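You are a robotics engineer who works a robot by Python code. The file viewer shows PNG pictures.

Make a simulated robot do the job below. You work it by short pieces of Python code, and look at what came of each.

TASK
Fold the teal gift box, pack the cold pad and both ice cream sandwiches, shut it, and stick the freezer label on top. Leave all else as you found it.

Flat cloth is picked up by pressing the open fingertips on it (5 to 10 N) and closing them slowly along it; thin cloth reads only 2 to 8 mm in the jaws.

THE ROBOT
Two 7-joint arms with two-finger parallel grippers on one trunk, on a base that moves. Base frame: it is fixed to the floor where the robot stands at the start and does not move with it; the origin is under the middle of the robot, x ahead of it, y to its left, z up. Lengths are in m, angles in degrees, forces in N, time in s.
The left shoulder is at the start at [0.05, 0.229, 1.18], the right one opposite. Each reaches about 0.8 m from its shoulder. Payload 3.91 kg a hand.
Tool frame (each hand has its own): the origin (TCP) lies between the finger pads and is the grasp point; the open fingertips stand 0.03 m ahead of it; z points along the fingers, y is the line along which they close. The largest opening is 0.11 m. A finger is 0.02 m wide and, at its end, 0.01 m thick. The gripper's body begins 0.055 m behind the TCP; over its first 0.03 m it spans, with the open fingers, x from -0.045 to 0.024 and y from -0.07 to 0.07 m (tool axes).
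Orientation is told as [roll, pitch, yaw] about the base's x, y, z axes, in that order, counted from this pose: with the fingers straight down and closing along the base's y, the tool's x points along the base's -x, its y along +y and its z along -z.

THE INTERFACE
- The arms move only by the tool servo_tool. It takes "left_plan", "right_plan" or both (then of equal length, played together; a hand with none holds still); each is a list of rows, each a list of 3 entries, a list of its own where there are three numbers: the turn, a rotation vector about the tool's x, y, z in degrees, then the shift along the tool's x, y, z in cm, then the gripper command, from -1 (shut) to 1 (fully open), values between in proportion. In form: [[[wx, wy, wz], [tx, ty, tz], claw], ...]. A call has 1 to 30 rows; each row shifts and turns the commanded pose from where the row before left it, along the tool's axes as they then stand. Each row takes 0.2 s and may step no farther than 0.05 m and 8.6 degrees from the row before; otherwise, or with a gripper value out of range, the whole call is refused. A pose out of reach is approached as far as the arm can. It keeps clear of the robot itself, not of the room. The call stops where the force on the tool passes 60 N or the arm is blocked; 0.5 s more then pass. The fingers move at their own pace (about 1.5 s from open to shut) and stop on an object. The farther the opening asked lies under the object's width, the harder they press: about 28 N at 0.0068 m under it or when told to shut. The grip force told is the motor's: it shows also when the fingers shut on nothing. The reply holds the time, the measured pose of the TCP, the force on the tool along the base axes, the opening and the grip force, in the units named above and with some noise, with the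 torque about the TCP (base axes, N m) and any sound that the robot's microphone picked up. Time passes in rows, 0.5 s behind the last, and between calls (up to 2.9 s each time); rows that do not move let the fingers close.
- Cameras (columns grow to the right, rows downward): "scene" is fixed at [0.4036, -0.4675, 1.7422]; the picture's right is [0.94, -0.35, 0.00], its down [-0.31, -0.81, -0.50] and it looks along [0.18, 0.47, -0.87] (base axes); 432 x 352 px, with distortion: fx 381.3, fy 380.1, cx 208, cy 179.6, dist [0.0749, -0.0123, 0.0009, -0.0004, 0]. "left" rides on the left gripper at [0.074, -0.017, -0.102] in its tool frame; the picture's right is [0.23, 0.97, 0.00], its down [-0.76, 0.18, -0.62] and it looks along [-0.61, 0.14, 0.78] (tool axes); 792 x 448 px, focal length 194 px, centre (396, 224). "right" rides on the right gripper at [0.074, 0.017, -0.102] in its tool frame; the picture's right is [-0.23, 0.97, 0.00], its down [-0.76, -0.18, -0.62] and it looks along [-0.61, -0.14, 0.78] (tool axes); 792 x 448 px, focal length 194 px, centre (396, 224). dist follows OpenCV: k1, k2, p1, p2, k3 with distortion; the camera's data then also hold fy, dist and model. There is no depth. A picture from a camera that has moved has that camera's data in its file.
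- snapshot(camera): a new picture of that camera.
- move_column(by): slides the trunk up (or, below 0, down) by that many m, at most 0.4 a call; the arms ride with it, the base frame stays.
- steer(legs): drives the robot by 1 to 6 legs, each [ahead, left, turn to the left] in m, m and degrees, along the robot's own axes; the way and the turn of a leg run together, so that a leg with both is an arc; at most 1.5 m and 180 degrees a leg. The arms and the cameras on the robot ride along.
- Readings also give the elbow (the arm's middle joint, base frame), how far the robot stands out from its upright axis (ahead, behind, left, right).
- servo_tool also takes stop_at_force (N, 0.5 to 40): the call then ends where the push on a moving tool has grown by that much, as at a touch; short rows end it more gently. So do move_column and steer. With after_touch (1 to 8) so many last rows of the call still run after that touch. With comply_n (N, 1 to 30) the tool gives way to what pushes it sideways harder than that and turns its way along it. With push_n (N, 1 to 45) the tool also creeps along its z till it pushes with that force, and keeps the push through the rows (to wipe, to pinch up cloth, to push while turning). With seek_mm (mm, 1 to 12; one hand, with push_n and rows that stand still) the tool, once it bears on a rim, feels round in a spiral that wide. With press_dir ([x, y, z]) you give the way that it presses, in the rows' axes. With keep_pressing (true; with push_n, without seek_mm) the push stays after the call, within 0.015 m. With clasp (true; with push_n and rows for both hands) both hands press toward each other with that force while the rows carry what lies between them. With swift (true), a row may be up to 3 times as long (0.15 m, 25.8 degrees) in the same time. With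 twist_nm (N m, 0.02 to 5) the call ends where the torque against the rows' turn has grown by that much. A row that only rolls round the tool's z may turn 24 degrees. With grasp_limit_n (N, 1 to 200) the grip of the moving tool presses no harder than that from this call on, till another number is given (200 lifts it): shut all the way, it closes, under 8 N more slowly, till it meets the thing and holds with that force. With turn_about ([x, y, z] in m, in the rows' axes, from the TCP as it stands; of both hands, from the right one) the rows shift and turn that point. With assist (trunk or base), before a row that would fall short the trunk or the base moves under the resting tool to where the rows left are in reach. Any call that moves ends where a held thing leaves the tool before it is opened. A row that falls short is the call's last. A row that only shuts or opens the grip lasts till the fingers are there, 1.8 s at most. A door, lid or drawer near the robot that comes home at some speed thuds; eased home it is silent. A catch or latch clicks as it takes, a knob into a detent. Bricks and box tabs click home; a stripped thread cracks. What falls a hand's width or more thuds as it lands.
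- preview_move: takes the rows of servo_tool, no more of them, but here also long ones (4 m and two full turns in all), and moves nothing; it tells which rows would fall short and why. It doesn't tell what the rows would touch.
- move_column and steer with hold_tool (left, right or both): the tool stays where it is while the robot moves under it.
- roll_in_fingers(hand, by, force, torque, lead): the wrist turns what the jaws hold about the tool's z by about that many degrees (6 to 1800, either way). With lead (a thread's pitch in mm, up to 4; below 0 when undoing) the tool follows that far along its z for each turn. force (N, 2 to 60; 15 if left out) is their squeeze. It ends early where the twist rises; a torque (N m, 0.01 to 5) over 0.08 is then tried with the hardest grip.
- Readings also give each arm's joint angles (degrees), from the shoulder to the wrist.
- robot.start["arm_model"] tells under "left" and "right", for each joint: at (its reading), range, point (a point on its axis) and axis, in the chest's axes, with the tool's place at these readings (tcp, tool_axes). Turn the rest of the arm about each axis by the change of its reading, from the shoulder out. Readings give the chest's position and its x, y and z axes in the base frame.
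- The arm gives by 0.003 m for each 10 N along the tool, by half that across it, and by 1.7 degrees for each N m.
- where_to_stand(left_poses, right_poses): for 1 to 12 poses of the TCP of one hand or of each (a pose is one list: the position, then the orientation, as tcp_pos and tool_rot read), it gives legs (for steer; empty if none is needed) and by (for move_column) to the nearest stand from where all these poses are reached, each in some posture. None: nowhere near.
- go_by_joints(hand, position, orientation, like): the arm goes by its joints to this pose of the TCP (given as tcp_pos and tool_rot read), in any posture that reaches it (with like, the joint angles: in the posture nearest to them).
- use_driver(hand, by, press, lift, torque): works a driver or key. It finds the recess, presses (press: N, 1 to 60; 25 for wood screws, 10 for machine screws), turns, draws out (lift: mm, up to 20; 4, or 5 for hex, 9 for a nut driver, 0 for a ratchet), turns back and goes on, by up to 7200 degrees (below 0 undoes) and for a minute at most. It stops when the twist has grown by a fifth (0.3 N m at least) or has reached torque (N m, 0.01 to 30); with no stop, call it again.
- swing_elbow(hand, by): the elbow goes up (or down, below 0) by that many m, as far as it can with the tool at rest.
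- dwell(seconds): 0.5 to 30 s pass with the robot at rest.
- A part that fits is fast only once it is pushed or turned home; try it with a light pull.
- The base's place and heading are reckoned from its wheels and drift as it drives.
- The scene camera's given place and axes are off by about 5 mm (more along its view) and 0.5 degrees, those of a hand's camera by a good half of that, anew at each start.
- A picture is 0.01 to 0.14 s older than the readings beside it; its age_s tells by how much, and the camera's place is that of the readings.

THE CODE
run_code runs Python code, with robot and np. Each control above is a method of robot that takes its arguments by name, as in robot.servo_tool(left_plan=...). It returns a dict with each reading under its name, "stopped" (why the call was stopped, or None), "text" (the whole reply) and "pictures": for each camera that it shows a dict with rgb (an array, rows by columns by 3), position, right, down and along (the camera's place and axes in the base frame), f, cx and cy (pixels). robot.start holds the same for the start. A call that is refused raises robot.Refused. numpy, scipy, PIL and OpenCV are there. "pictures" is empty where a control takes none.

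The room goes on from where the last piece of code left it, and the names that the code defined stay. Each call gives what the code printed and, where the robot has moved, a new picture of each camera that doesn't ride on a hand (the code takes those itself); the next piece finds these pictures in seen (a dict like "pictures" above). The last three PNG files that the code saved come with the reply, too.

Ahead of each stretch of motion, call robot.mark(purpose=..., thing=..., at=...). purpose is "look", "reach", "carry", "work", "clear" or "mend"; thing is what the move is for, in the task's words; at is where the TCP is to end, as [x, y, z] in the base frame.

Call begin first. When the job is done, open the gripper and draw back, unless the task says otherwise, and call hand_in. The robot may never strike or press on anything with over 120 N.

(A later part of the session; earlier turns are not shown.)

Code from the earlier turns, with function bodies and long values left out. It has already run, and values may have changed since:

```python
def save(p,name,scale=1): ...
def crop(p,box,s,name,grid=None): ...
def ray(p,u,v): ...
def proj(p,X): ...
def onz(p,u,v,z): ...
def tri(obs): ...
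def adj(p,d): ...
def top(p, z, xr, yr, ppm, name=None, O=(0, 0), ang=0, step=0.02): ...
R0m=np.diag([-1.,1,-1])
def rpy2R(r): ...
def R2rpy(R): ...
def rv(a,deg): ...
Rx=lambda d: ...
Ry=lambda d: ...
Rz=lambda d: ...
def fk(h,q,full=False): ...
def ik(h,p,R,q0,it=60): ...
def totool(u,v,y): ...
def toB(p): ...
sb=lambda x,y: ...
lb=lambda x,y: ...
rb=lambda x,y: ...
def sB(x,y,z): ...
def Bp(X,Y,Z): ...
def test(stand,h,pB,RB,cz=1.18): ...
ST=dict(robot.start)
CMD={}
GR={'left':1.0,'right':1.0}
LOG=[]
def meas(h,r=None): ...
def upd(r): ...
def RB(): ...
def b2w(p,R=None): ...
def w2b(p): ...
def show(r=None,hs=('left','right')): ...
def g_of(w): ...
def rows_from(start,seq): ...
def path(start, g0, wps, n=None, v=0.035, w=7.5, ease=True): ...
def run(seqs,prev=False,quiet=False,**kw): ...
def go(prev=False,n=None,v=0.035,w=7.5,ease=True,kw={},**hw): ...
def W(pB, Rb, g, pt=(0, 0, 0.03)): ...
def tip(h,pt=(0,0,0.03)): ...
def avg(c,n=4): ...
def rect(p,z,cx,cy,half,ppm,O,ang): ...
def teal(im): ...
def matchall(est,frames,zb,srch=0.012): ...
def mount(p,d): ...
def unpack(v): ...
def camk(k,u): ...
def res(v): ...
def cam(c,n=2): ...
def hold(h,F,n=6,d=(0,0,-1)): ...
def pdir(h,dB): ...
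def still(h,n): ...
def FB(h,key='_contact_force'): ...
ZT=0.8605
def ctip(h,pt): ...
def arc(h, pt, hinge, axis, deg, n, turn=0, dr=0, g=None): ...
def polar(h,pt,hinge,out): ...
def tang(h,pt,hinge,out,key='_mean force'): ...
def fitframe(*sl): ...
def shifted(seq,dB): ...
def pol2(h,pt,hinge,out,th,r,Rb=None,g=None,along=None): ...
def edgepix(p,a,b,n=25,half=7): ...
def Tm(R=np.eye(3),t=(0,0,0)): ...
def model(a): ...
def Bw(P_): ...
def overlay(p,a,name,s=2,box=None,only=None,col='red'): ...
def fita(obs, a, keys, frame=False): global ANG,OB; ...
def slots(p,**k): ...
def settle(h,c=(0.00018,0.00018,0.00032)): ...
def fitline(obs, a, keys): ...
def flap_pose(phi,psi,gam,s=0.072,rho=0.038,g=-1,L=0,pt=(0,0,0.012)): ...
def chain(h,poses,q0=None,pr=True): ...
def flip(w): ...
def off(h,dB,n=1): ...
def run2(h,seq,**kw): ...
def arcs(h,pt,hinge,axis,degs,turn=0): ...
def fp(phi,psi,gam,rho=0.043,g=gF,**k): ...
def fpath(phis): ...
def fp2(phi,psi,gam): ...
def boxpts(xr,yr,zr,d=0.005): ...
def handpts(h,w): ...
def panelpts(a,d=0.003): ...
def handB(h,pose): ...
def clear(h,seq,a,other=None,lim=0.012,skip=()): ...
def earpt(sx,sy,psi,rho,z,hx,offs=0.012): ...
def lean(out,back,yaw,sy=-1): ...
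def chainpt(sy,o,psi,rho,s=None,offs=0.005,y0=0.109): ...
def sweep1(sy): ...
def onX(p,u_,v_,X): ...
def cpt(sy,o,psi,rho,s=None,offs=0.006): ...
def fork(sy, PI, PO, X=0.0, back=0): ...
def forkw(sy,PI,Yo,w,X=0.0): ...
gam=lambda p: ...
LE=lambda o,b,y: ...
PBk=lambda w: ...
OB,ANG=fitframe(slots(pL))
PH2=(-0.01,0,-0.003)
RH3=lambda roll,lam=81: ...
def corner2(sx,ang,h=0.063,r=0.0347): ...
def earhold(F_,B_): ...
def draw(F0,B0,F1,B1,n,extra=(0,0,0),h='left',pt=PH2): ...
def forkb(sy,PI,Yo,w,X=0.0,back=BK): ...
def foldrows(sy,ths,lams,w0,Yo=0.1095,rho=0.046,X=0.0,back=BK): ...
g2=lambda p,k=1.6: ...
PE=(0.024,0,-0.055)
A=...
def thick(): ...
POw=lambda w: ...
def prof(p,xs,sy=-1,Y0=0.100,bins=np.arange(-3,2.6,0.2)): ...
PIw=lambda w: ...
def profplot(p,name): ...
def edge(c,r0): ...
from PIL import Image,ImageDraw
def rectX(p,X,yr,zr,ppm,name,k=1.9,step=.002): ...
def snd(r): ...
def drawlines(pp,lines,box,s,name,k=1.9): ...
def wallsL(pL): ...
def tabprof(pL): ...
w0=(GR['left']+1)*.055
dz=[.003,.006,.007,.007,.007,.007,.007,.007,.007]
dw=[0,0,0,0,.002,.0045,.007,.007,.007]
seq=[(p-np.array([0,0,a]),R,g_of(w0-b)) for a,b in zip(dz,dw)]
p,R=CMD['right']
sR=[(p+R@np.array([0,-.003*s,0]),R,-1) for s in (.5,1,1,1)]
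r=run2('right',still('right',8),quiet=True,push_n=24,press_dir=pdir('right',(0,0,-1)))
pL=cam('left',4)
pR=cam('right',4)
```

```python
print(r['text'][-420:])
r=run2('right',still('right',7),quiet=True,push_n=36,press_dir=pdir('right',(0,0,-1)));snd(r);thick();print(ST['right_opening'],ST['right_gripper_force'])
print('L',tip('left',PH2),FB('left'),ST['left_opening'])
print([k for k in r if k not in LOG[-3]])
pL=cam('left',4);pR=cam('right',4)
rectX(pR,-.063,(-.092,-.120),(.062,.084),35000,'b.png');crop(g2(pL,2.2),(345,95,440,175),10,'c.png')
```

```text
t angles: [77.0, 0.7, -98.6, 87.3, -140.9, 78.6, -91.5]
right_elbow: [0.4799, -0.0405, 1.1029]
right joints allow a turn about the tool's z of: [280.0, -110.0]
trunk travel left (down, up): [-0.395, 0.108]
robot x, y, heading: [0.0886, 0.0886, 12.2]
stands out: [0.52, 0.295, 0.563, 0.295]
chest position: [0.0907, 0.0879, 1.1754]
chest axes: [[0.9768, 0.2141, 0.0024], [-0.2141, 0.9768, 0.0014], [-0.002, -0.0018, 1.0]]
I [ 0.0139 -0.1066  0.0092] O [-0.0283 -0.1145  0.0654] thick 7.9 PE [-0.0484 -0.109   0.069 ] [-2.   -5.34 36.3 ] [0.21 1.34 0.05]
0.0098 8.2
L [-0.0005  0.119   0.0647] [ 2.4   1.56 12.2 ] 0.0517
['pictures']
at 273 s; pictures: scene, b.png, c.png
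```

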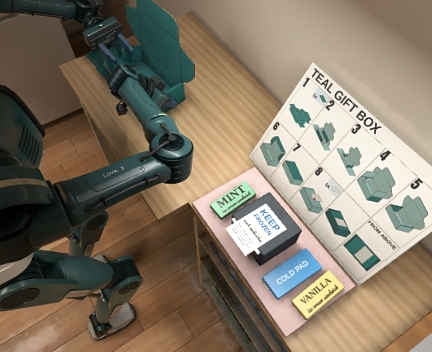

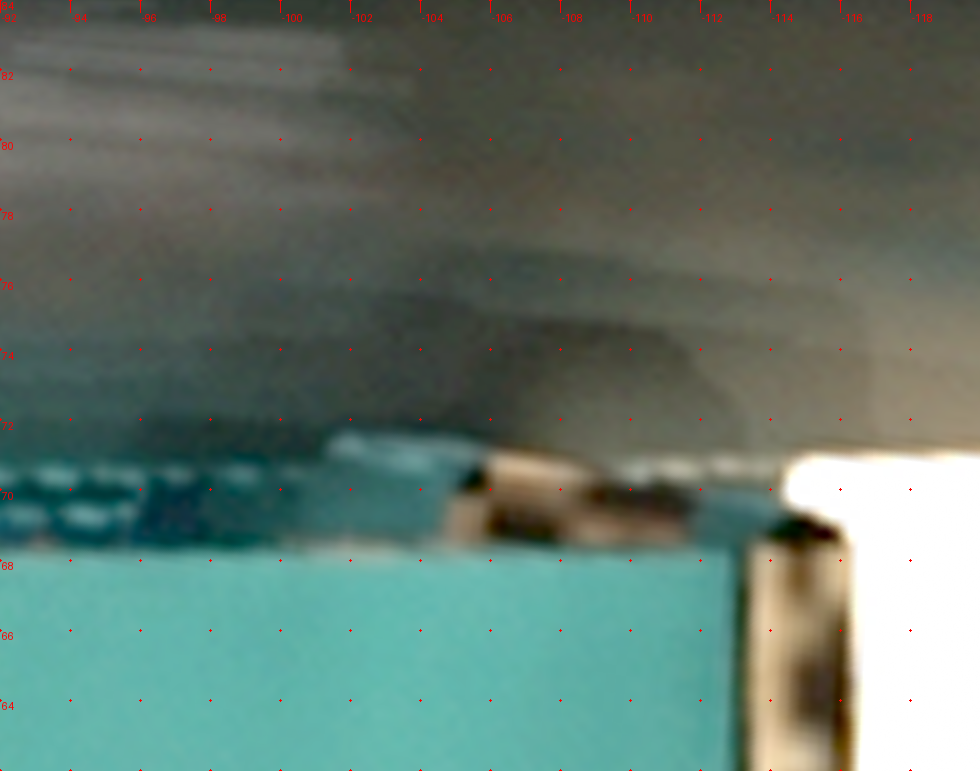

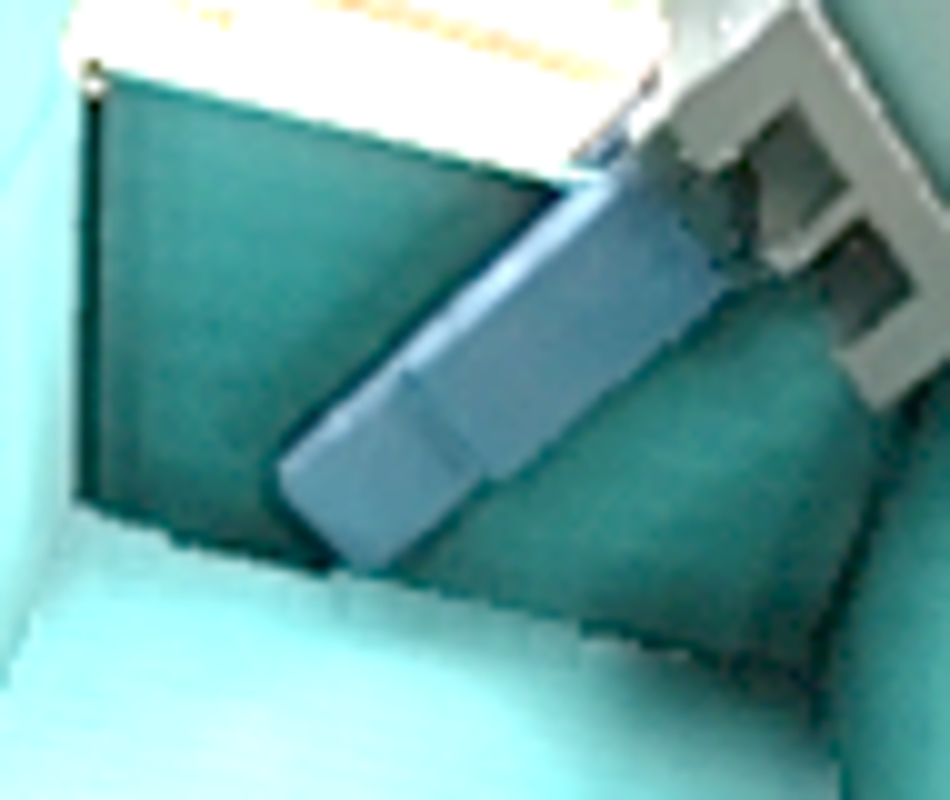

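```python
for x in LOG[-3:]: print(x['text'],'\n')
allk={}
for i,x in enumerate(LOG):
    for l in x['text'].split('\n'): allk.setdefault(l.split(':')[0][:60],[]).append(i)
for k,v in allk.items(): print(k,len(v),v[-3:])
pL=cam('left',12);b=pL['rgb'].astype(float)
im=np.clip(b[132:172,345:430]*3.2,0,255).astype(np.uint8)
Image.fromarray(im).resize((85*16,40*16),Image.NEAREST).save('c.png');tabprof(pL)
```

```text
clock: 268.7
left_tcp_pos: [0.4713, 0.494, 0.9349]
left_tool_rot: [-3.9, 81.4, 105.6]
left_contact_force: [1.0, 2.9, 11.5]
left_mean force: [0.03, 2.9, 11.29]
left_still pressing with: 12
left_torque: [0.14, -0.03, 0.02]
left_opening: 0.0513
left_gripper_force: 0.1
left_joint angles: [55.8, 66.9, -82.3, 72.0, -7.7, 75.0, -116.0]
left_elbow: [0.147, 0.6186, 1.0972]
right_tcp_pos: [0.552, 0.2857, 0.9091]
right_tool_rot: [-1.7, -37.8, 20.4]
right_contact_force: [-1.0, -2.2, 1.5]
right_mean force: [-0.71, -0.62, 0.9]
right_torque: [0.14, 0.15, 0.2]
right_opening: 0.0092
right_gripper_force: 7.3
right_joint angles: [77.8, 0.8, -98.2, 88.2, -140.5, 79.5, -91.7]
right_elbow: [0.4792, -0.0427, 1.1064]
right joints allow a turn about the tool's z of: [280.0, -100.0]
trunk travel left (down, up): [-0.395, 0.108]
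robot x, y, heading: [0.0886, 0.0886, 12.2]
stands out: [0.519, 0.295, 0.564, 0.295]
chest position: [0.0908, 0.089, 1.1759]
chest axes: [[0.9768, 0.2141, 0.001], [-0.2141, 0.9768, 0.0005], [-0.0009, -0.0007, 1.0]] 

clock: 270.6
left_tcp_pos: [0.4702, 0.4936, 0.9347]
left_tool_rot: [-4.3, 81.4, 105.0]
left_contact_force: [3.1, 2.2, 12.2]
left_mean force: [2.49, 2.27, 11.14]
left_still pressing with: 12
left_torque: [0.08, 0.0, -0.12]
left_opening: 0.0514
left_gripper_force: 0.0
left_joint angles: [55.8, 66.7, -82.3, 71.8, -7.7, 75.1, -116.0]
left_elbow: [0.1452, 0.6191, 1.0981]
right_tcp_pos: [0.5533, 0.2863, 0.901]
right_tool_rot: [-1.2, -37.7, 19.9]
right_contact_force: [0.5, -5.5, 23.1]
right_mean force: [-0.35, -5.61, 17.44]
right_torque: [0.12, 0.73, 0.25]
right_opening: 0.0099
right_gripper_force: 8.7
right_joint angles: [77.0, 0.7, -98.6, 87.3, -140.9, 78.6, -91.5]
right_elbow: [0.4799, -0.0405, 1.1029]
right joints allow a turn about the tool's z of: [280.0, -110.0]
trunk travel left (down, up): [-0.395, 0.108]
robot x, y, heading: [0.0886, 0.0886, 12.2]
stands out: [0.52, 0.295, 0.563, 0.295]
chest position: [0.0907, 0.0879, 1.1754]
chest axes: [[0.9768, 0.2141, 0.0024], [-0.2141, 0.9768, 0.0014], [-0.002, -0.0018, 1.0]] 

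clock: 272.6
left_tcp_pos: [0.4698, 0.4935, 0.9346]
left_tool_rot: [-5.1, 81.2, 104.1]
left_contact_force: [1.7, 2.3, 12.2]
left_mean force: [2.68, 2.33, 11.68]
left_still pressing with: 12
left_torque: [0.03, 0.04, -0.07]
left_opening: 0.0517
left_gripper_force: 0.0
left_joint angles: [55.8, 66.6, -82.3, 71.6, -7.9, 75.1, -116.1]
left_elbow: [0.1452, 0.6191, 1.0981]
right_tcp_pos: [0.5532, 0.2842, 0.8998]
right_tool_rot: [-1.1, -36.8, 19.8]
right_contact_force: [0.0, -5.7, 36.3]
right_mean force: [-0.46, -5.96, 33.21]
right_torque: [-0.27, 1.33, 0.05]
right_opening: 0.0098
right_gripper_force: 8.2
right_joint angles: [76.8, 0.6, -98.4, 86.6, -140.0, 78.2, -92.1]
right_elbow: [0.4849, -0.0421, 1.1063]
right joints allow a turn about the tool's z of: [280.0, -110.0]
trunk travel left (down, up): [-0.395, 0.108]
robot x, y, heading: [0.0886, 0.0886, 12.2]
stands out: [0.519, 0.295, 0.562, 0.295]
chest position: [0.089, 0.0878, 1.1752]
chest axes: [[0.9768, 0.2141, 0.0035], [-0.2141, 0.9768, 0.0016], [-0.0031, -0.0023, 1.0]] 

clock 138 [135, 136, 137]
left_tcp_pos 138 [135, 136, 137]
left_tool_rot 138 [135, 136, 137]
left_contact_force 138 [135, 136, 137]
left_torque 138 [135, 136, 137]
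left_opening 138 [135, 136, 137]
left_gripper_force 138 [135, 136, 137]
left_joint angles 138 [135, 136, 137]
left_elbow 138 [135, 136, 137]
right_tcp_pos 138 [135, 136, 137]
right_tool_rot 138 [135, 136, 137]
right_contact_force 138 [135, 136, 137]
right_torque 138 [135, 136, 137]
right_opening 138 [135, 136, 137]
right_gripper_force 138 [135, 136, 137]
right_joint angles 138 [135, 136, 137]
right_elbow 138 [135, 136, 137]
trunk travel left (down, up) 138 [135, 136, 137]
robot x, y, heading 138 [135, 136, 137]
stands out 138 [135, 136, 137]
chest position 138 [135, 136, 137]
chest axes 138 [135, 136, 137]
left joints allow a turn about the tool's z of 37 [131, 133, 134]
right joints allow a turn about the tool's z of 99 [135, 136, 137]
left_mean force 63 [135, 136, 137]
left_still pressing with 91 [135, 136, 137]
right_mean force 63 [135, 136, 137]
stopped in row 6 (right hand) 1 [4]
stopped in row 4 (right hand) 2 [24, 43]
right hand out of reach, approached as far as the arm can 1 [37]
stopped in row 8 (right hand) 1 [49]
right_still pressing with 13 [90, 91, 92]
stopped in row 6 (left hand) 1 [86]
stopped in row 5 (right hand) 1 [123]
353:-4.1 354:-3.8 355:-3.3 356:-3.4 357:-3.0 358:-3.2 359:-3.1 360:-3.2 361:-2.8 362:-1.8 363:-1.7 364:-1.9 365:-1.8 366:-1.9 367:-1.9 368:-1.9 369:-2.1 370:-1.8 371:-1.9 372:-2.0 373:-1.9 374:-1.8 375:-1.6 376:-1.6 377:-1.7 378:-2.4 379:-2.8 380:-1.9 381:-2.2 382:-2.4 383:-2.6 384:-2.8 385:-2.5 386:-2.6 387:-2.7 388:-2.6 389:-2.0 390:-2.2 391:-2.3 392:-2.4 393:-2.6 394:-1.8 395:-2.0 396:-2.1 397:-2.2 398:-1.5 399:-1.6 400:-1.8 401:-2.0 402:-1.6 403:-1.1 404:-1.5 405:-1.7 406:-1.9 407:-1.6 408:-2.0 409:-1.0 410:-1.0 411:-1.0 412:-1.5 413:-1.8 414:3.6 415:3.4 416:2.7 417:4.0 418:3.0 419:2.8 420:3.4 421:2.7 422:2.9
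at 273 s; pictures: c.png
```

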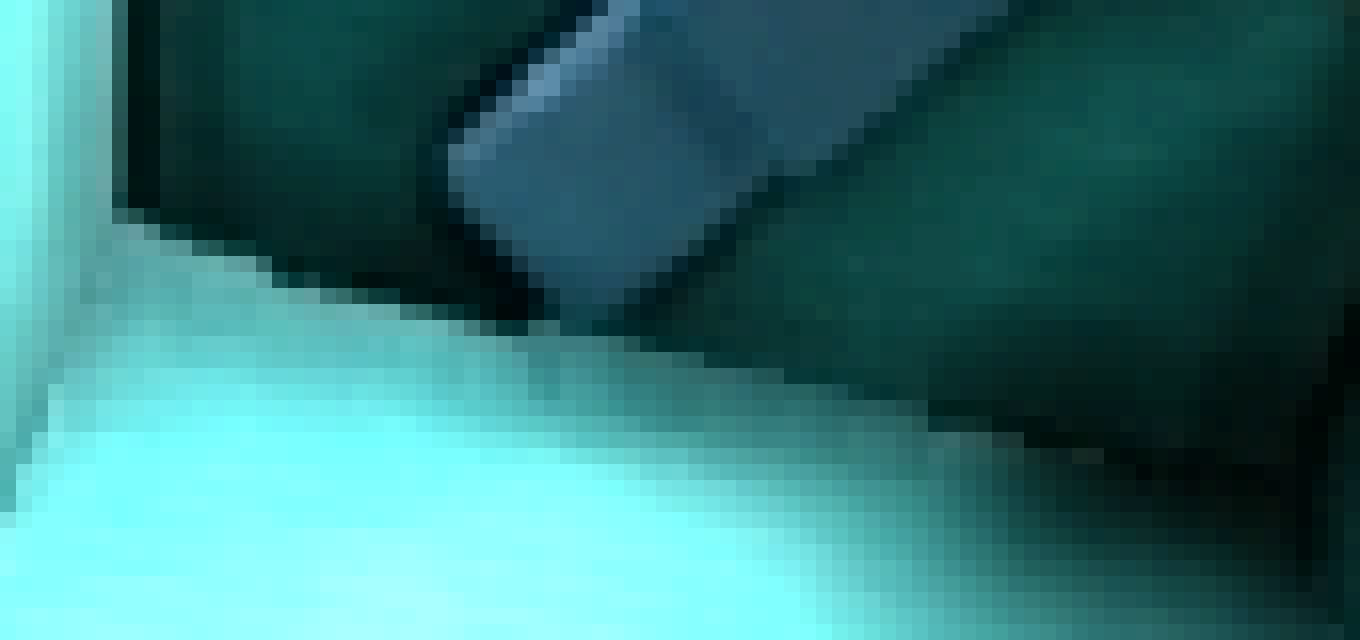

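```python
pm,Rm=meas('right');p,R=CMD['right']
up=np.array([0,0,1.])
seq=[(p+up*dz+RB()@np.array([0,dy,0]),R,g) for dz,dy,g in((.006,.001,g_of(.014)),(.012,.002,g_of(.018)),(.017,.002,g_of(.021)),(.019,.002,g_of(.021)))]
r=run({'right':seq},quiet=True,grasp_limit_n=200);snd(r);thick();print(ST['right_opening'],ST['right_gripper_force'])
print('L',tip('left',PH2),FB('left'),ST['left_opening'])
pL=cam('left',8);pR=cam('right',4);tabprof(pL)
rectX(pR,-.063,(-.092,-.120),(.062,.084),35000,'b.png');crop(g2(pL,2.2),(345,95,440,175),10,'c.png')
```

```text
I [ 0.0157 -0.0987  0.0115] O [-0.0276 -0.1168  0.0674] thick 18.2 PE [-0.0475 -0.1057  0.0705] [ 0.47 -0.18  2.5 ] [0.03 0.14 0.01]
0.0209 0.0
L [-0.0002  0.1189  0.0647] [-1.43 -0.1  11.6 ] 0.0513
353:-4.0 354:-3.9 355:-3.0 356:-2.7 357:-2.7 358:-2.8 359:-2.9 360:-2.4 361:-2.4 362:-1.7 363:-1.7 364:-1.8 365:-1.8 366:-1.7 367:-1.8 368:-2.0 369:-2.1 370:-1.8 371:-1.9 372:-1.9 373:-1.8 374:-1.6 375:-1.5 376:-1.6 377:-1.6 378:-1.7 379:-1.8 380:-1.8 381:-1.9 382:-1.7 383:-1.4 384:-1.9 385:-2.2 386:-2.2 387:-2.0 388:-1.7 389:-2.0 390:-2.1 391:-2.4 392:-1.6 393:-1.5 394:-1.8 395:-1.9 396:-1.3 397:-1.3 398:-1.4 399:-1.4 400:-1.7 401:-1.5 402:-1.6 403:-1.3 404:-1.3 405:-1.6 406:-1.7 407:-1.1 408:-0.9 409:-0.1 410:-0.5 411:-1.4 412:-0.2 413:0.0 414:3.5 415:3.3 416:0.5 417:1.1 418:3.2 419:2.6 420:2.2 421:2.3 422:3.4
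at 274 s; pictures: scene, b.png, c.png
```

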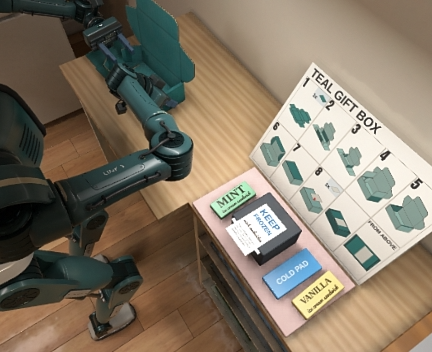

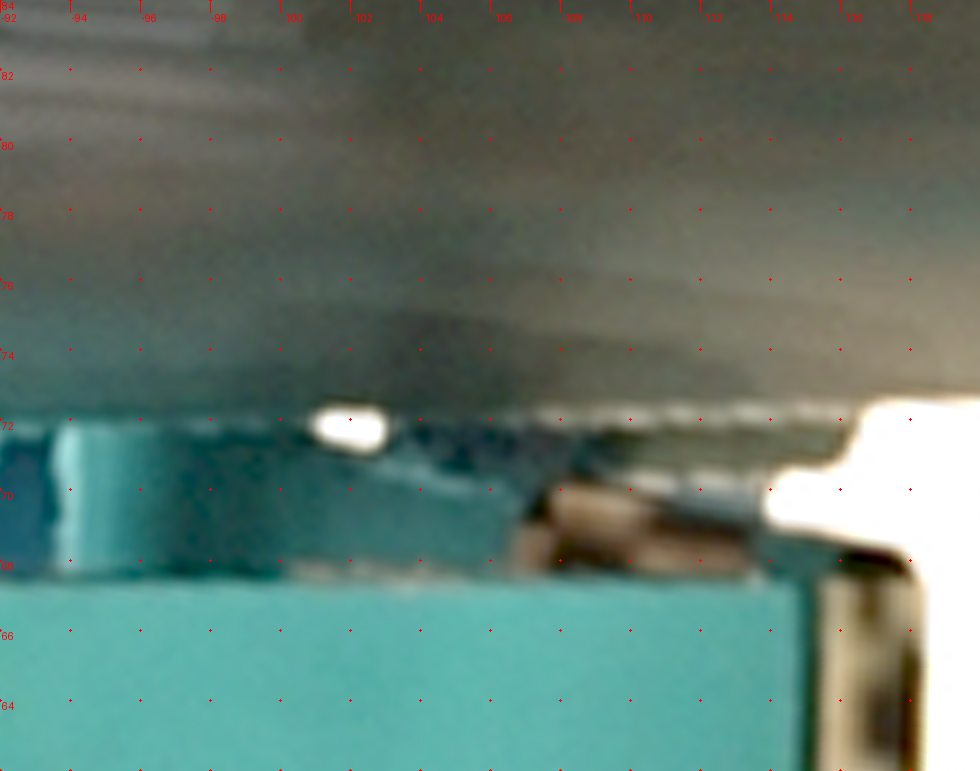

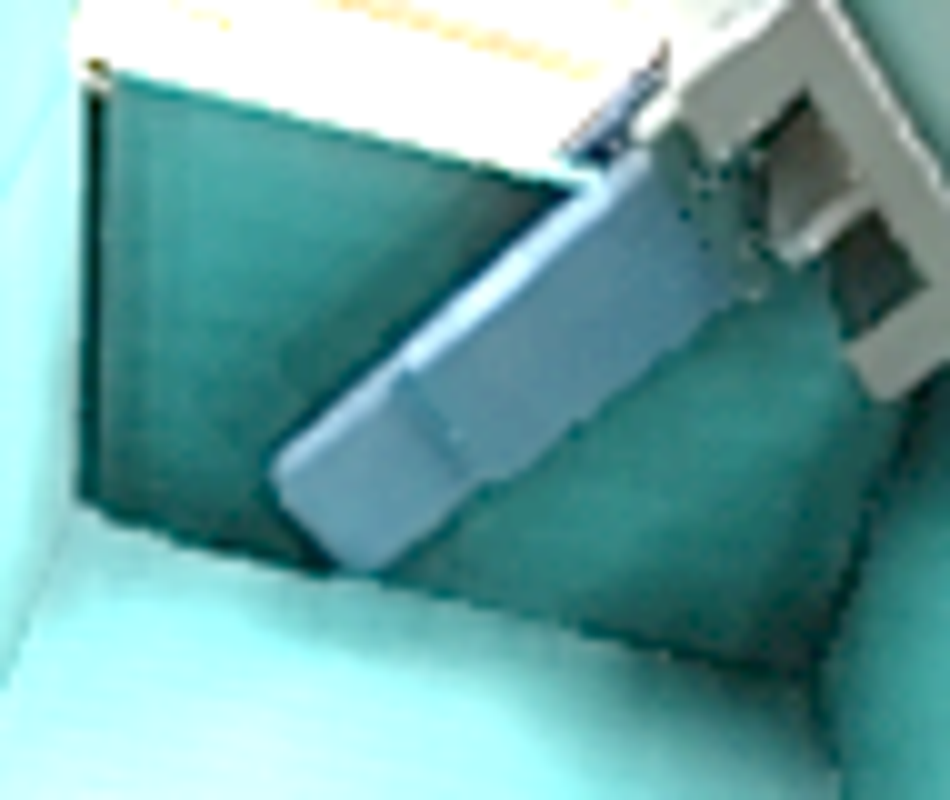

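```python
p,R=CMD['left'];w0=(GR['left']+1)*.055
seq=[(p+RB()@np.array([-.0012*s,0,0]),R,g_of(w0-.004*s)) for s in (.8,1,1,1)]
r=run({'left':seq},quiet=True,push_n=14,press_dir=pdir('left',(0,0,-1)),keep_pressing=True);snd(r)
print('L',tip('left',PH2),FB('left'),ST['left_opening'])
pe=ctip('right',PE);Rb=RB().T@CMD['right'][1]@R0m
seq=[W(pe,Ry(-a)@Rb,GR['right'],PE) for a in (1.5,3)];seq+=[seq[-1]]*6
r=run2('right',seq,quiet=True,push_n=28,press_dir=pdir('right',(0,0,-1)));snd(r);thick()
print('L',tip('left',PH2),FB('left'),ST['left_opening'])
pL=cam('left',8);pR=cam('right',4);tabprof(pL)
rectX(pR,-.063,(-.092,-.120),(.062,.084),35000,'b.png');crop(g2(pL,2.2),(345,95,440,175),10,'c.png')
```

```text
L [0.0005 0.1184 0.0638] [ 0.89  0.95 14.5 ] 0.0477
I [ 0.0155 -0.0974  0.011 ] O [-0.029  -0.1164  0.0658] thick 19.0 PE [-0.049  -0.1054  0.0684] [-1.9  -2.49 26.1 ] [0.04 1.39 0.13]
L [0.0002 0.1184 0.0638] [ 3.58  1.01 13.3 ] 0.0477
354:-3.1 355:-2.0 356:-2.1 357:-2.1 358:-2.1 359:-2.1 360:-1.9 361:-1.9 362:-1.1 363:-1.0 364:-1.2 365:-1.0 366:-1.0 367:-1.1 368:-1.2 369:-1.0 370:-1.1 371:-1.1 372:-1.2 373:-1.4 374:-1.2 375:-1.0 376:-1.0 377:-0.8 378:-0.9 379:-1.3 380:-1.6 381:-1.6 382:-1.1 383:-1.1 384:-1.6 385:-1.6 386:-1.8 387:-1.0 388:-1.0 389:-1.3 390:-1.4 391:-1.7 392:-0.9 393:-1.0 394:-1.0 395:-0.5 396:-0.4 397:-0.3 398:-0.5 399:3.0 400:-0.2 401:-0.5 402:-0.5 403:-0.1 404:-0.3 405:-0.6 406:-1.0 407:-0.5 408:-0.0 409:0.2 410:0.3 411:-1.3 412:0.7 413:0.3 414:2.9 415:4.0 416:0.7 417:0.7 418:3.0 419:3.0 420:3.4 421:3.4 422:2.8 423:3.1
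at 277 s; pictures: scene, b.png, c.png
```

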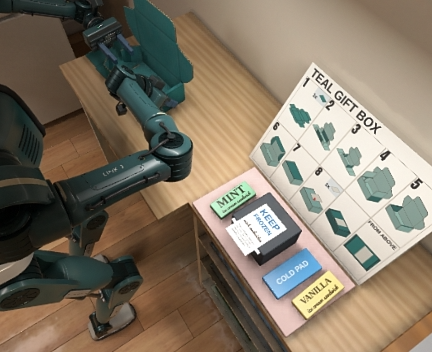

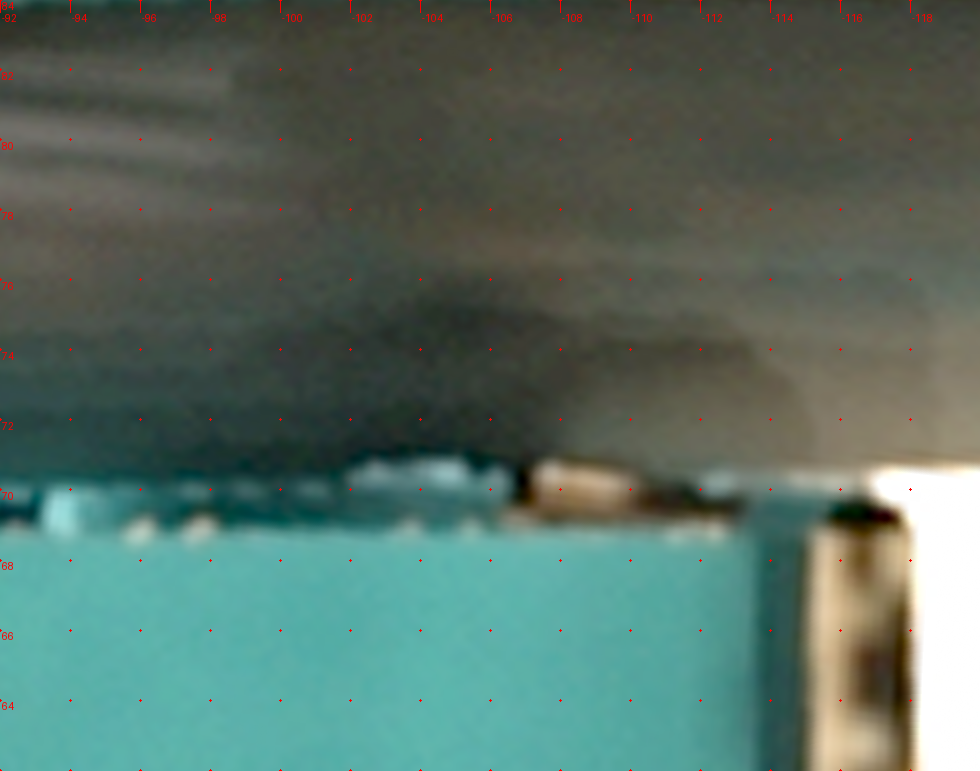

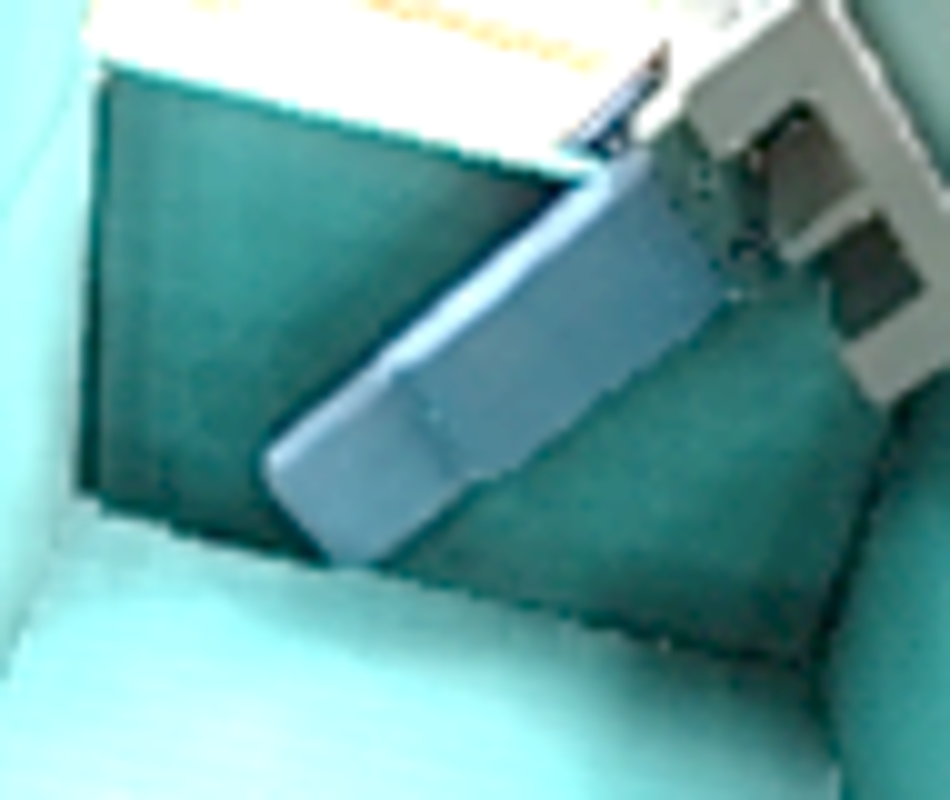

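```python
p,R=CMD['right']
seq=[(p+R@np.array([0,-.0015*s,0]),R,-1) for s in (.5,1,1,1,1,1)]
r=run2('right',seq,quiet=True,push_n=30,press_dir=pdir('right',(0,0,-1)),grasp_limit_n=12);snd(r);thick();print(ST['right_opening'],ST['right_gripper_force'])
print('L',tip('left',PH2),FB('left'),ST['left_opening'])
pL=cam('left',8);pR=cam('right',4);tabprof(pL)
rectX(pR,-.063,(-.092,-.120),(.062,.084),35000,'b.png');crop(g2(pL,2.2),(345,95,440,175),10,'c.png')
```

```text
I [ 0.0173 -0.1039  0.0107] O [-0.0274 -0.114   0.0652] thick 10.1 PE [-0.0475 -0.1069  0.0678] [-2.86 -5.34 27.1 ] [ 0.14  1.37 -0.13]
0.0127 10.1
L [0.0003 0.1174 0.064 ] [ 1.62  0.03 13.3 ] 0.0477
353:-3.2 354:-2.3 355:-2.0 356:-1.8 357:-1.8 358:-1.9 359:-2.1 360:-1.6 361:-1.1 362:-1.0 363:-1.0 364:-1.1 365:-0.9 366:-0.8 367:-0.9 368:-0.9 369:-1.0 370:-0.8 371:-0.9 372:-1.0 373:-1.0 374:-1.0 375:-0.7 376:-0.9 377:-0.9 378:-1.4 379:-1.0 380:-1.2 381:-1.4 382:-1.7 383:-1.3 384:-1.4 385:-1.5 386:-1.4 387:-1.5 388:-1.1 389:-1.2 390:-1.2 391:-1.3 392:-0.7 393:-0.9 394:-1.1 395:-1.1 396:-1.1 397:-0.5 398:-0.6 399:-0.9 400:-0.6 401:-0.7 402:-0.3 403:-0.4 404:-0.6 405:-0.8 406:-0.8 407:-0.5 408:-0.1 409:-0.0 410:-0.2 411:-0.8 412:0.2 413:0.0 414:0.1 415:-0.2 416:0.5 417:0.9 418:3.1 419:3.0 420:3.7 421:4.0 422:3.4 423:3.2
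at 284 s; pictures: scene, b.png, c.png
```

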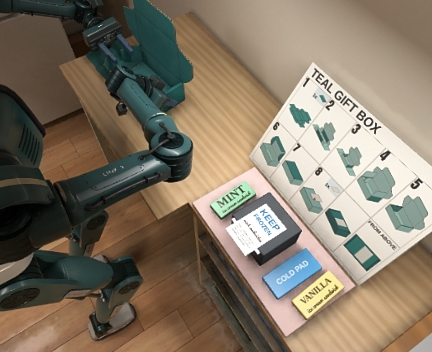

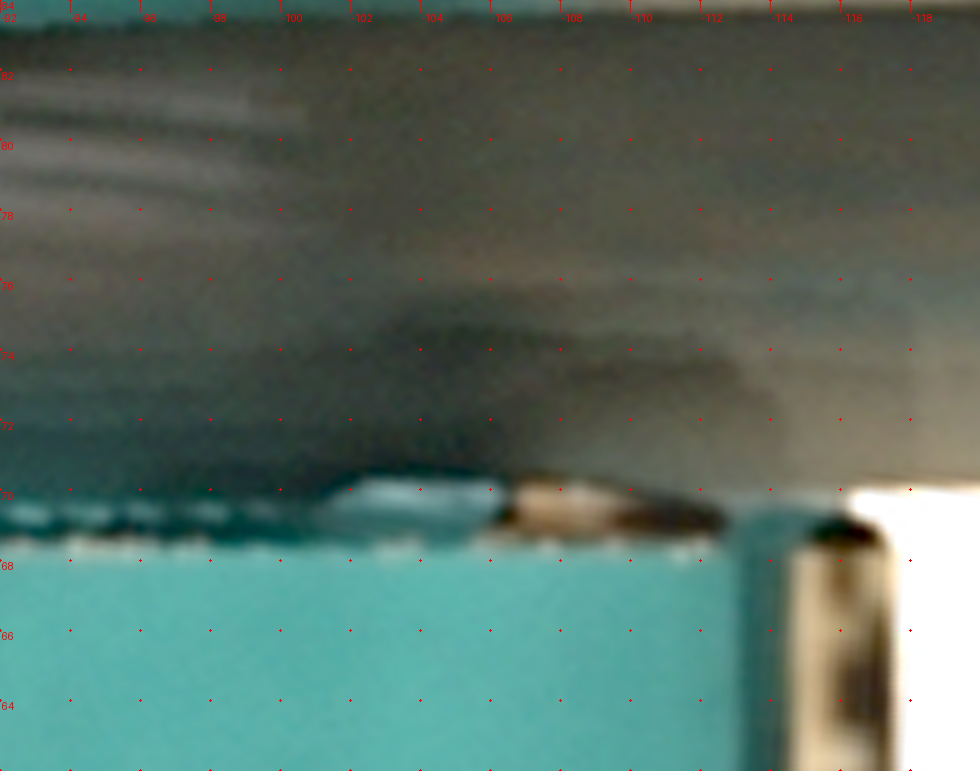

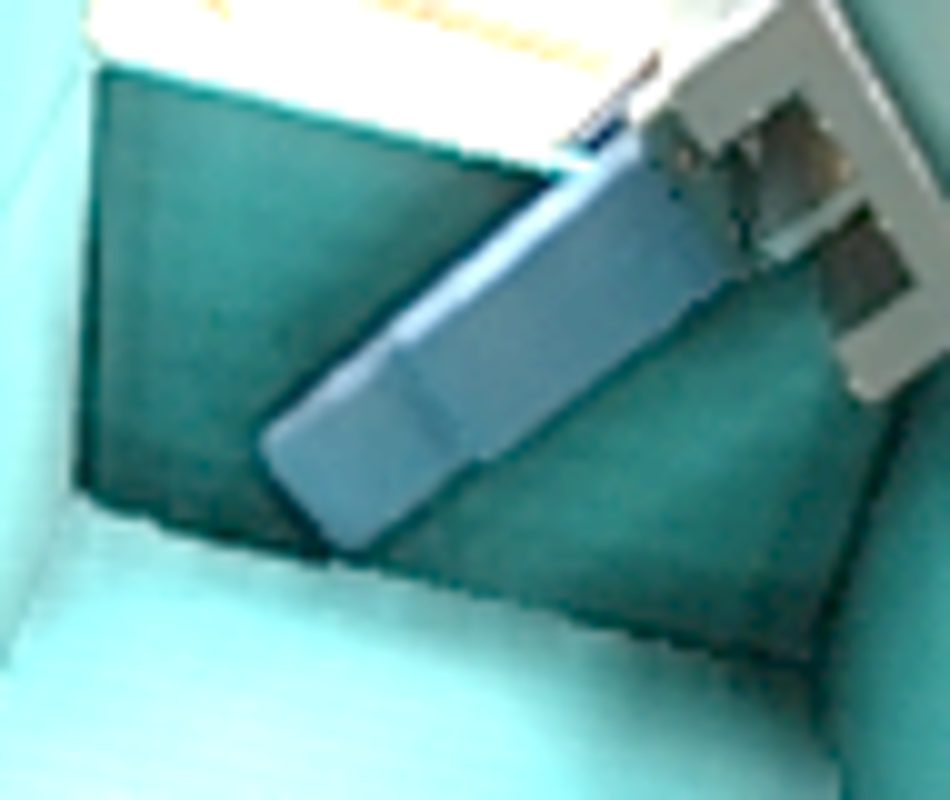

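```python
p,R=CMD['right']
r=run({'right':[(p+np.array([0,0,dz]),R,-1) for dz in (.005,.010,.013)]},quiet=True);snd(r);thick();print(ST['right_opening'],ST['right_gripper_force'],ST['clock'])
pR=cam('right',3);rectX(pR,-.063,(-.092,-.120),(.062,.084),35000,'a.png')
p,R=CMD['right']
r=run2('right',[(p+np.array([0,0,-dz]),R,-1) for dz in (.004,.008,.010,.010,.010,.010,.010)],quiet=True,push_n=34,press_dir=pdir('right',(0,0,-1)));snd(r);thick();print(ST['right_opening'],ST['right_gripper_force'])
print('L',tip('left',PH2),FB('left'),ST['left_opening'])
pL=cam('left',8);pR=cam('right',4);tabprof(pL)
rectX(pR,-.063,(-.092,-.120),(.062,.084),35000,'b.png');crop(g2(pL,2.2),(345,95,440,175),10,'c.png')
```

```text
I [ 0.0169 -0.1043  0.0133] O [-0.0279 -0.1121  0.0674] thick 7.9 PE [-0.0481 -0.1064  0.07  ] [-0.67 -3.49  3.8 ] [0.25 0.67 0.11]
0.0101 10.9 287.8
I [ 0.0168 -0.1053  0.0126] O [-0.0282 -0.1134  0.0666] thick 8.0 PE [-0.0484 -0.1078  0.0691] [-3.54 -6.58 33.6 ] [0.23 1.38 0.15]
0.01 10.5
L [-0.0001  0.1174  0.0638] [ 4.16  1.97 13.6 ] 0.0476
352:-3.1 353:-3.1 354:-2.3 355:-2.0 356:-1.7 357:-1.8 358:-1.9 359:-2.0 360:-1.6 361:-0.9 362:-1.0 363:-1.1 364:-1.1 365:-1.1 366:-0.9 367:-1.0 368:-1.0 369:-1.2 370:-0.8 371:-0.9 372:-1.0 373:-1.1 374:-1.2 375:-0.8 376:-1.0 377:-1.3 378:-1.9 379:-1.6 380:-1.8 381:-1.8 382:-2.0 383:-1.7 384:-1.4 385:-1.5 386:-1.6 387:-1.7 388:-1.2 389:-1.3 390:-1.4 391:-1.5 392:-1.3 393:-1.0 394:-1.1 395:-1.0 396:-1.3 397:-0.7 398:-1.0 399:-1.2 400:-1.3 401:-1.6 402:-0.8 403:-0.7 404:-0.6 405:-0.8 406:-0.9 407:-0.8 408:-0.7 409:-0.4 410:-0.6 411:-0.8 412:-1.0 413:0.3 414:-0.1 415:0.3 416:0.6 417:-0.8 418:3.2 419:2.6 420:-0.2 421:0.2 422:3.5
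at 290 s; pictures: scene, a.png, b.png, c.png
```

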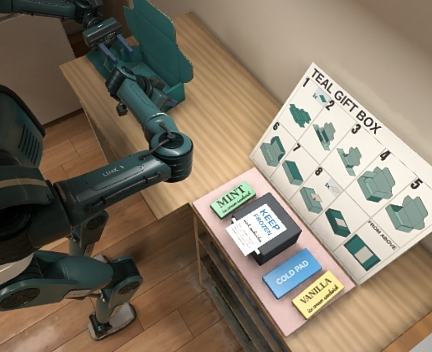

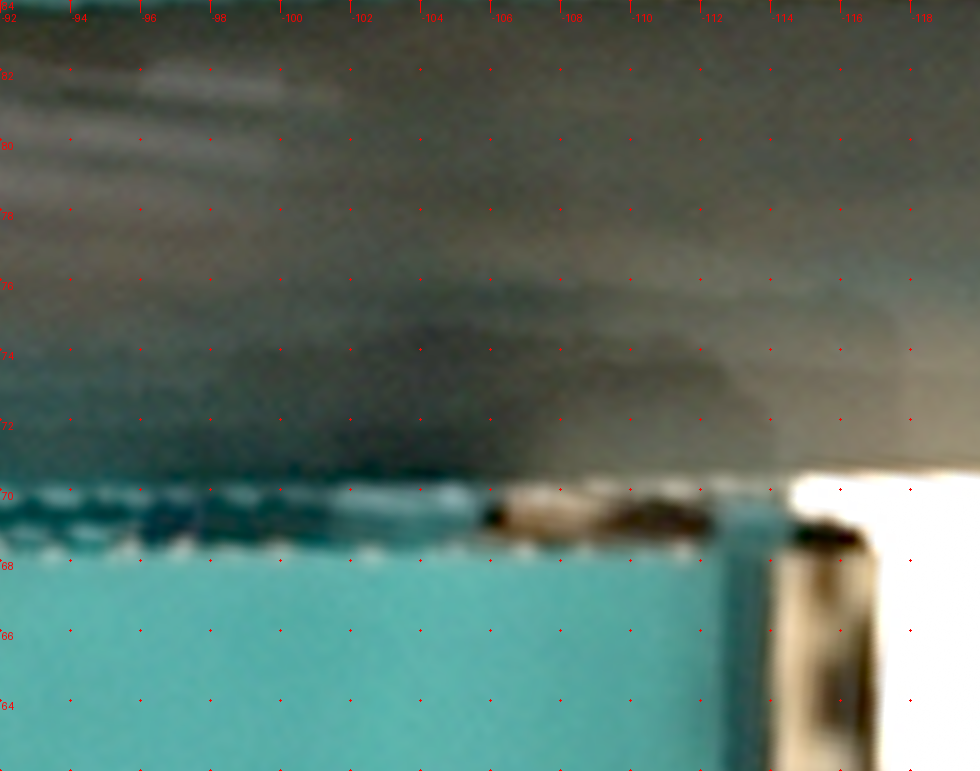

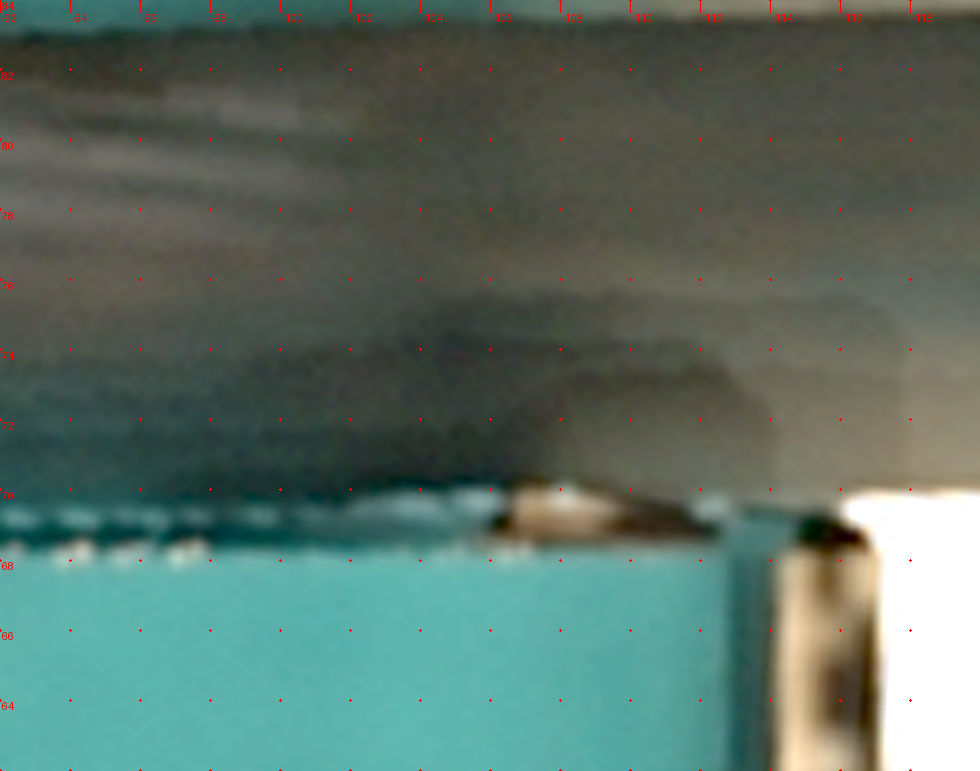

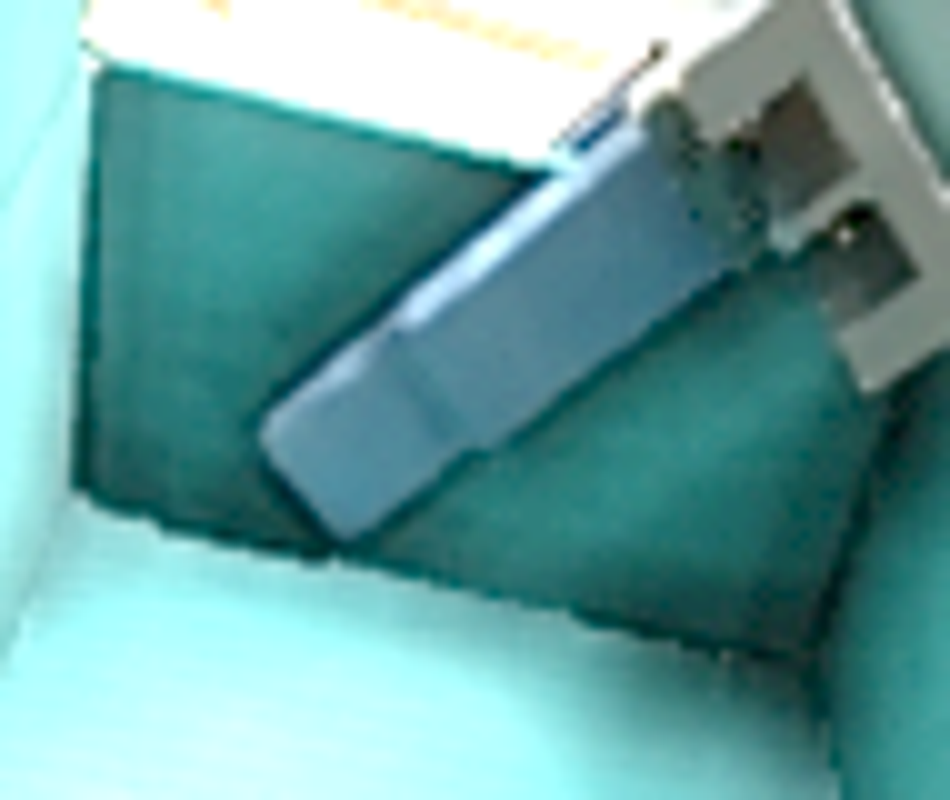

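```python
p,R=CMD['left']
d=RB()@np.array([0,-.018,0])
robot.mark(purpose='work',thing='teal gift box: left ears',at=[float(x) for x in meas('left')[0]+d])
seq=[(p+d*s,R,GR['left']) for s in (.12,.35,.62,.87,1,1)]
r=run({'left':seq},quiet=True,push_n=13,press_dir=pdir('left',(0,0,-1)),keep_pressing=True);snd(r)
print('L',tip('left',PH2),FB('left'),ST['left_opening']);thick()
pL=cam('left',4);pS=cam('scene',4)
crop(g2(pL,1.7),(270,85,500,290),5,'c.png',grid=10)
crop(g2(pS,1.3),(40,0,200,130),7,'s.png',grid=10)
```

```text
L [-0.0007  0.1015  0.0635] [ 0.83  3.64 13.1 ] 0.0476
I [ 0.0168 -0.1053  0.0126] O [-0.0282 -0.1134  0.0666] thick 8.1 PE [-0.0484 -0.1079  0.0691] [-3.08 -7.92 33.9 ] [0.31 1.35 0.16]
at 291 s; pictures: scene, c.png, s.png
```

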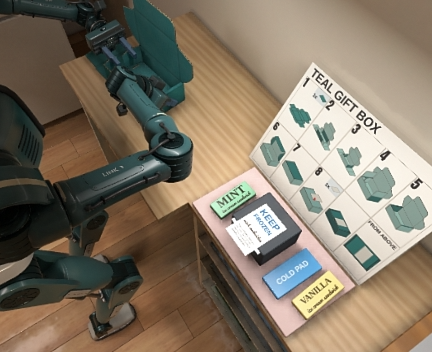

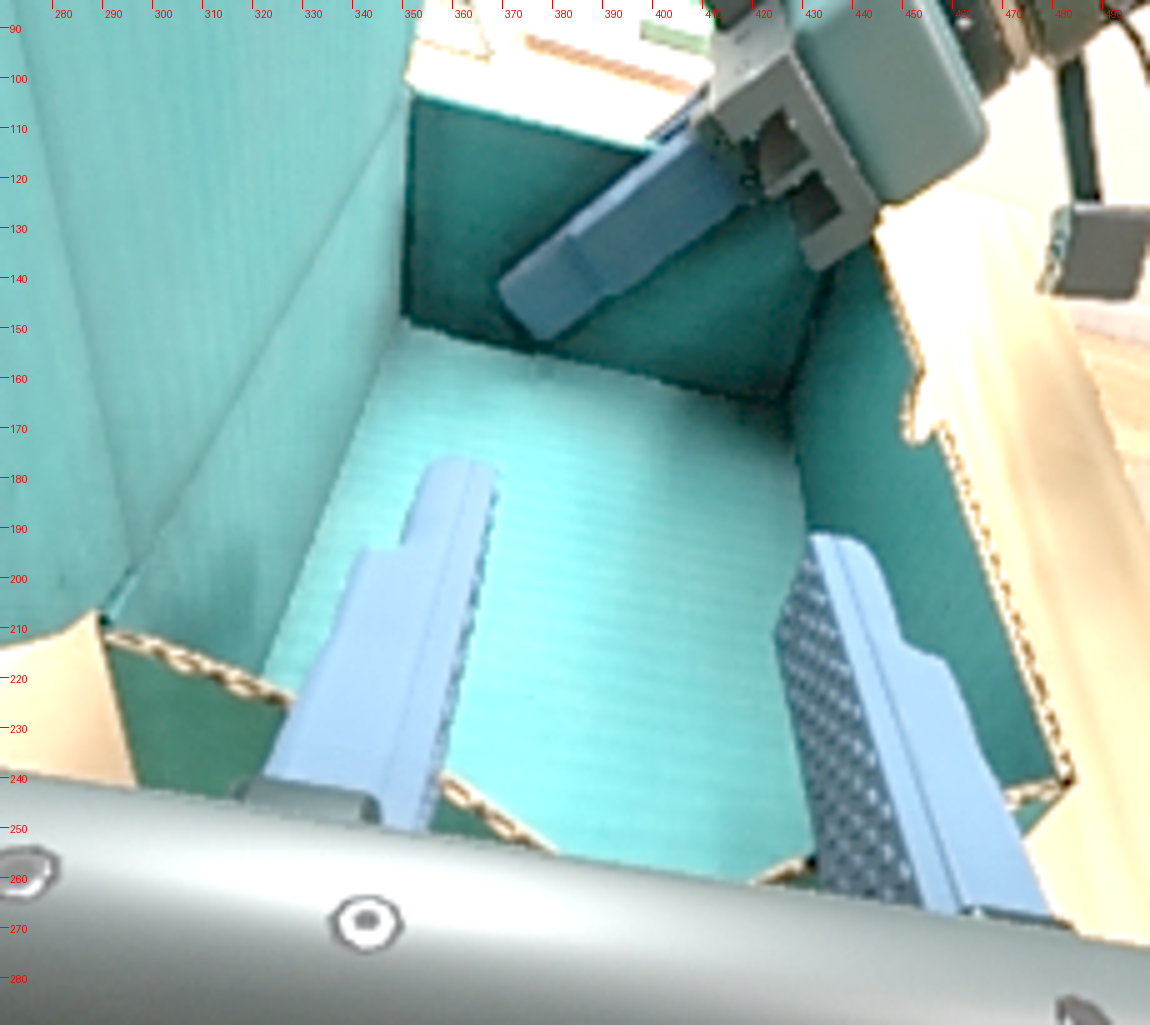

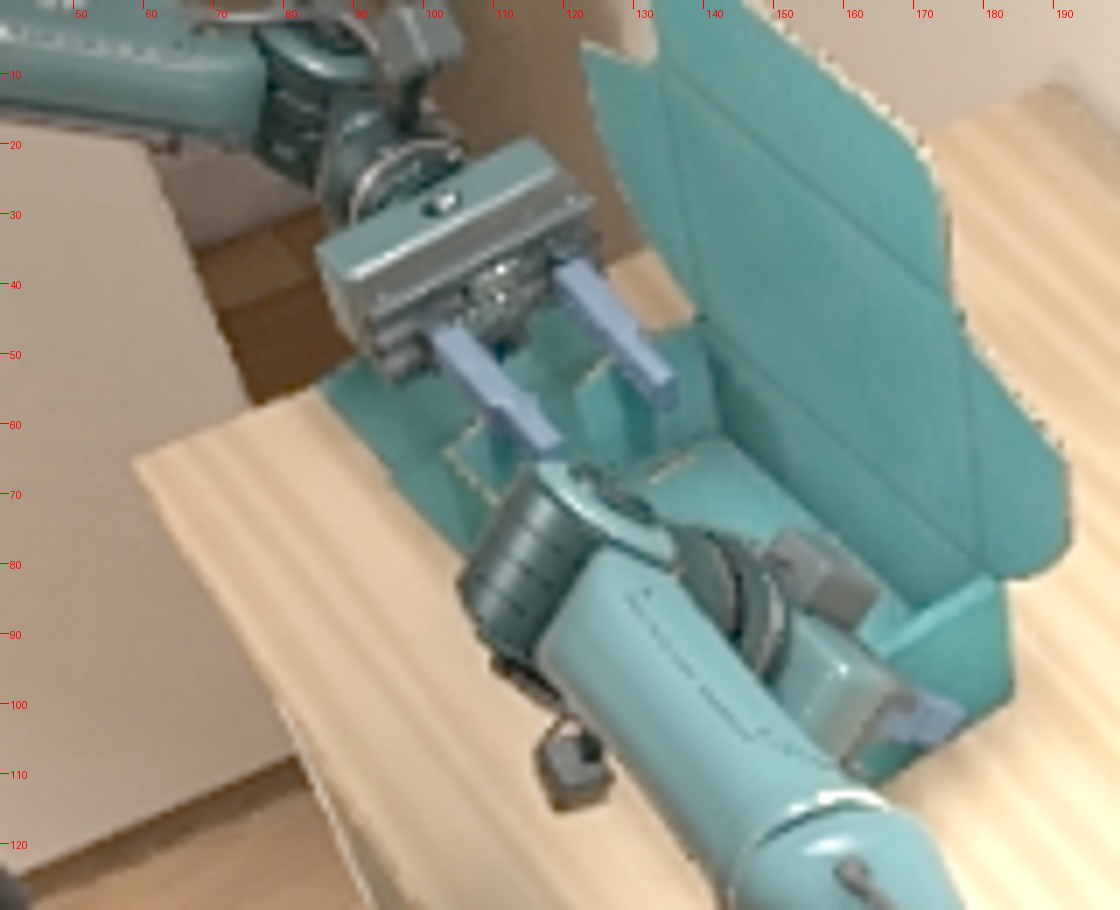

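```python
A.update(F=90.5,B=90,sR=89,iR=91,eFL=80,eBL=80)
c5=lambda x,y:(270+x/5,85+y/5)
m=model(A)
obs=[(pL,'B',2,*c5(103,625)),(pL,'F',2,*c5(1068,782)),(pL,'F',1,*c5(873,238)),(pL,'B',1,*c5(408,92)),(pL,'eBL',2,*c5(385,745))][:4]
print(OB,ANG)
O0,A0=OB.copy(),ANG
A2=fita(obs,A,[],frame=True);print(OB,ANG)
overlay(g2(pL,1.5),A,'o.png',s=5,box=(270,85,500,290),only=['base','F','B','eFL','eBL','iR'])
overlay(g2(pS,1.3),A,'s.png',s=7,box=(40,0,200,130))
e=[w2b(onz(pS,40+x/7,y/7,ZT)) for x,y in((133,457),(320,385),(650,250),(1055,84))];print(np.round(e,4))
```

```text
[0.5107 0.3866] 20.57146810798929
res px [-1.3 -0.9  2.   1.4  0.5 -6.8  0.9 -1.1] frame [-0.1465 -3.0802 -1.1814]
[0.5106 0.3835] 19.390066445984587
[[-0.1497  0.2598  0.    ]
 [-0.0603  0.2466  0.    ]
 [ 0.1097  0.2252 -0.    ]
 [ 0.3357  0.1943  0.    ]]
at 291 s; pictures: o.png, s.png
```

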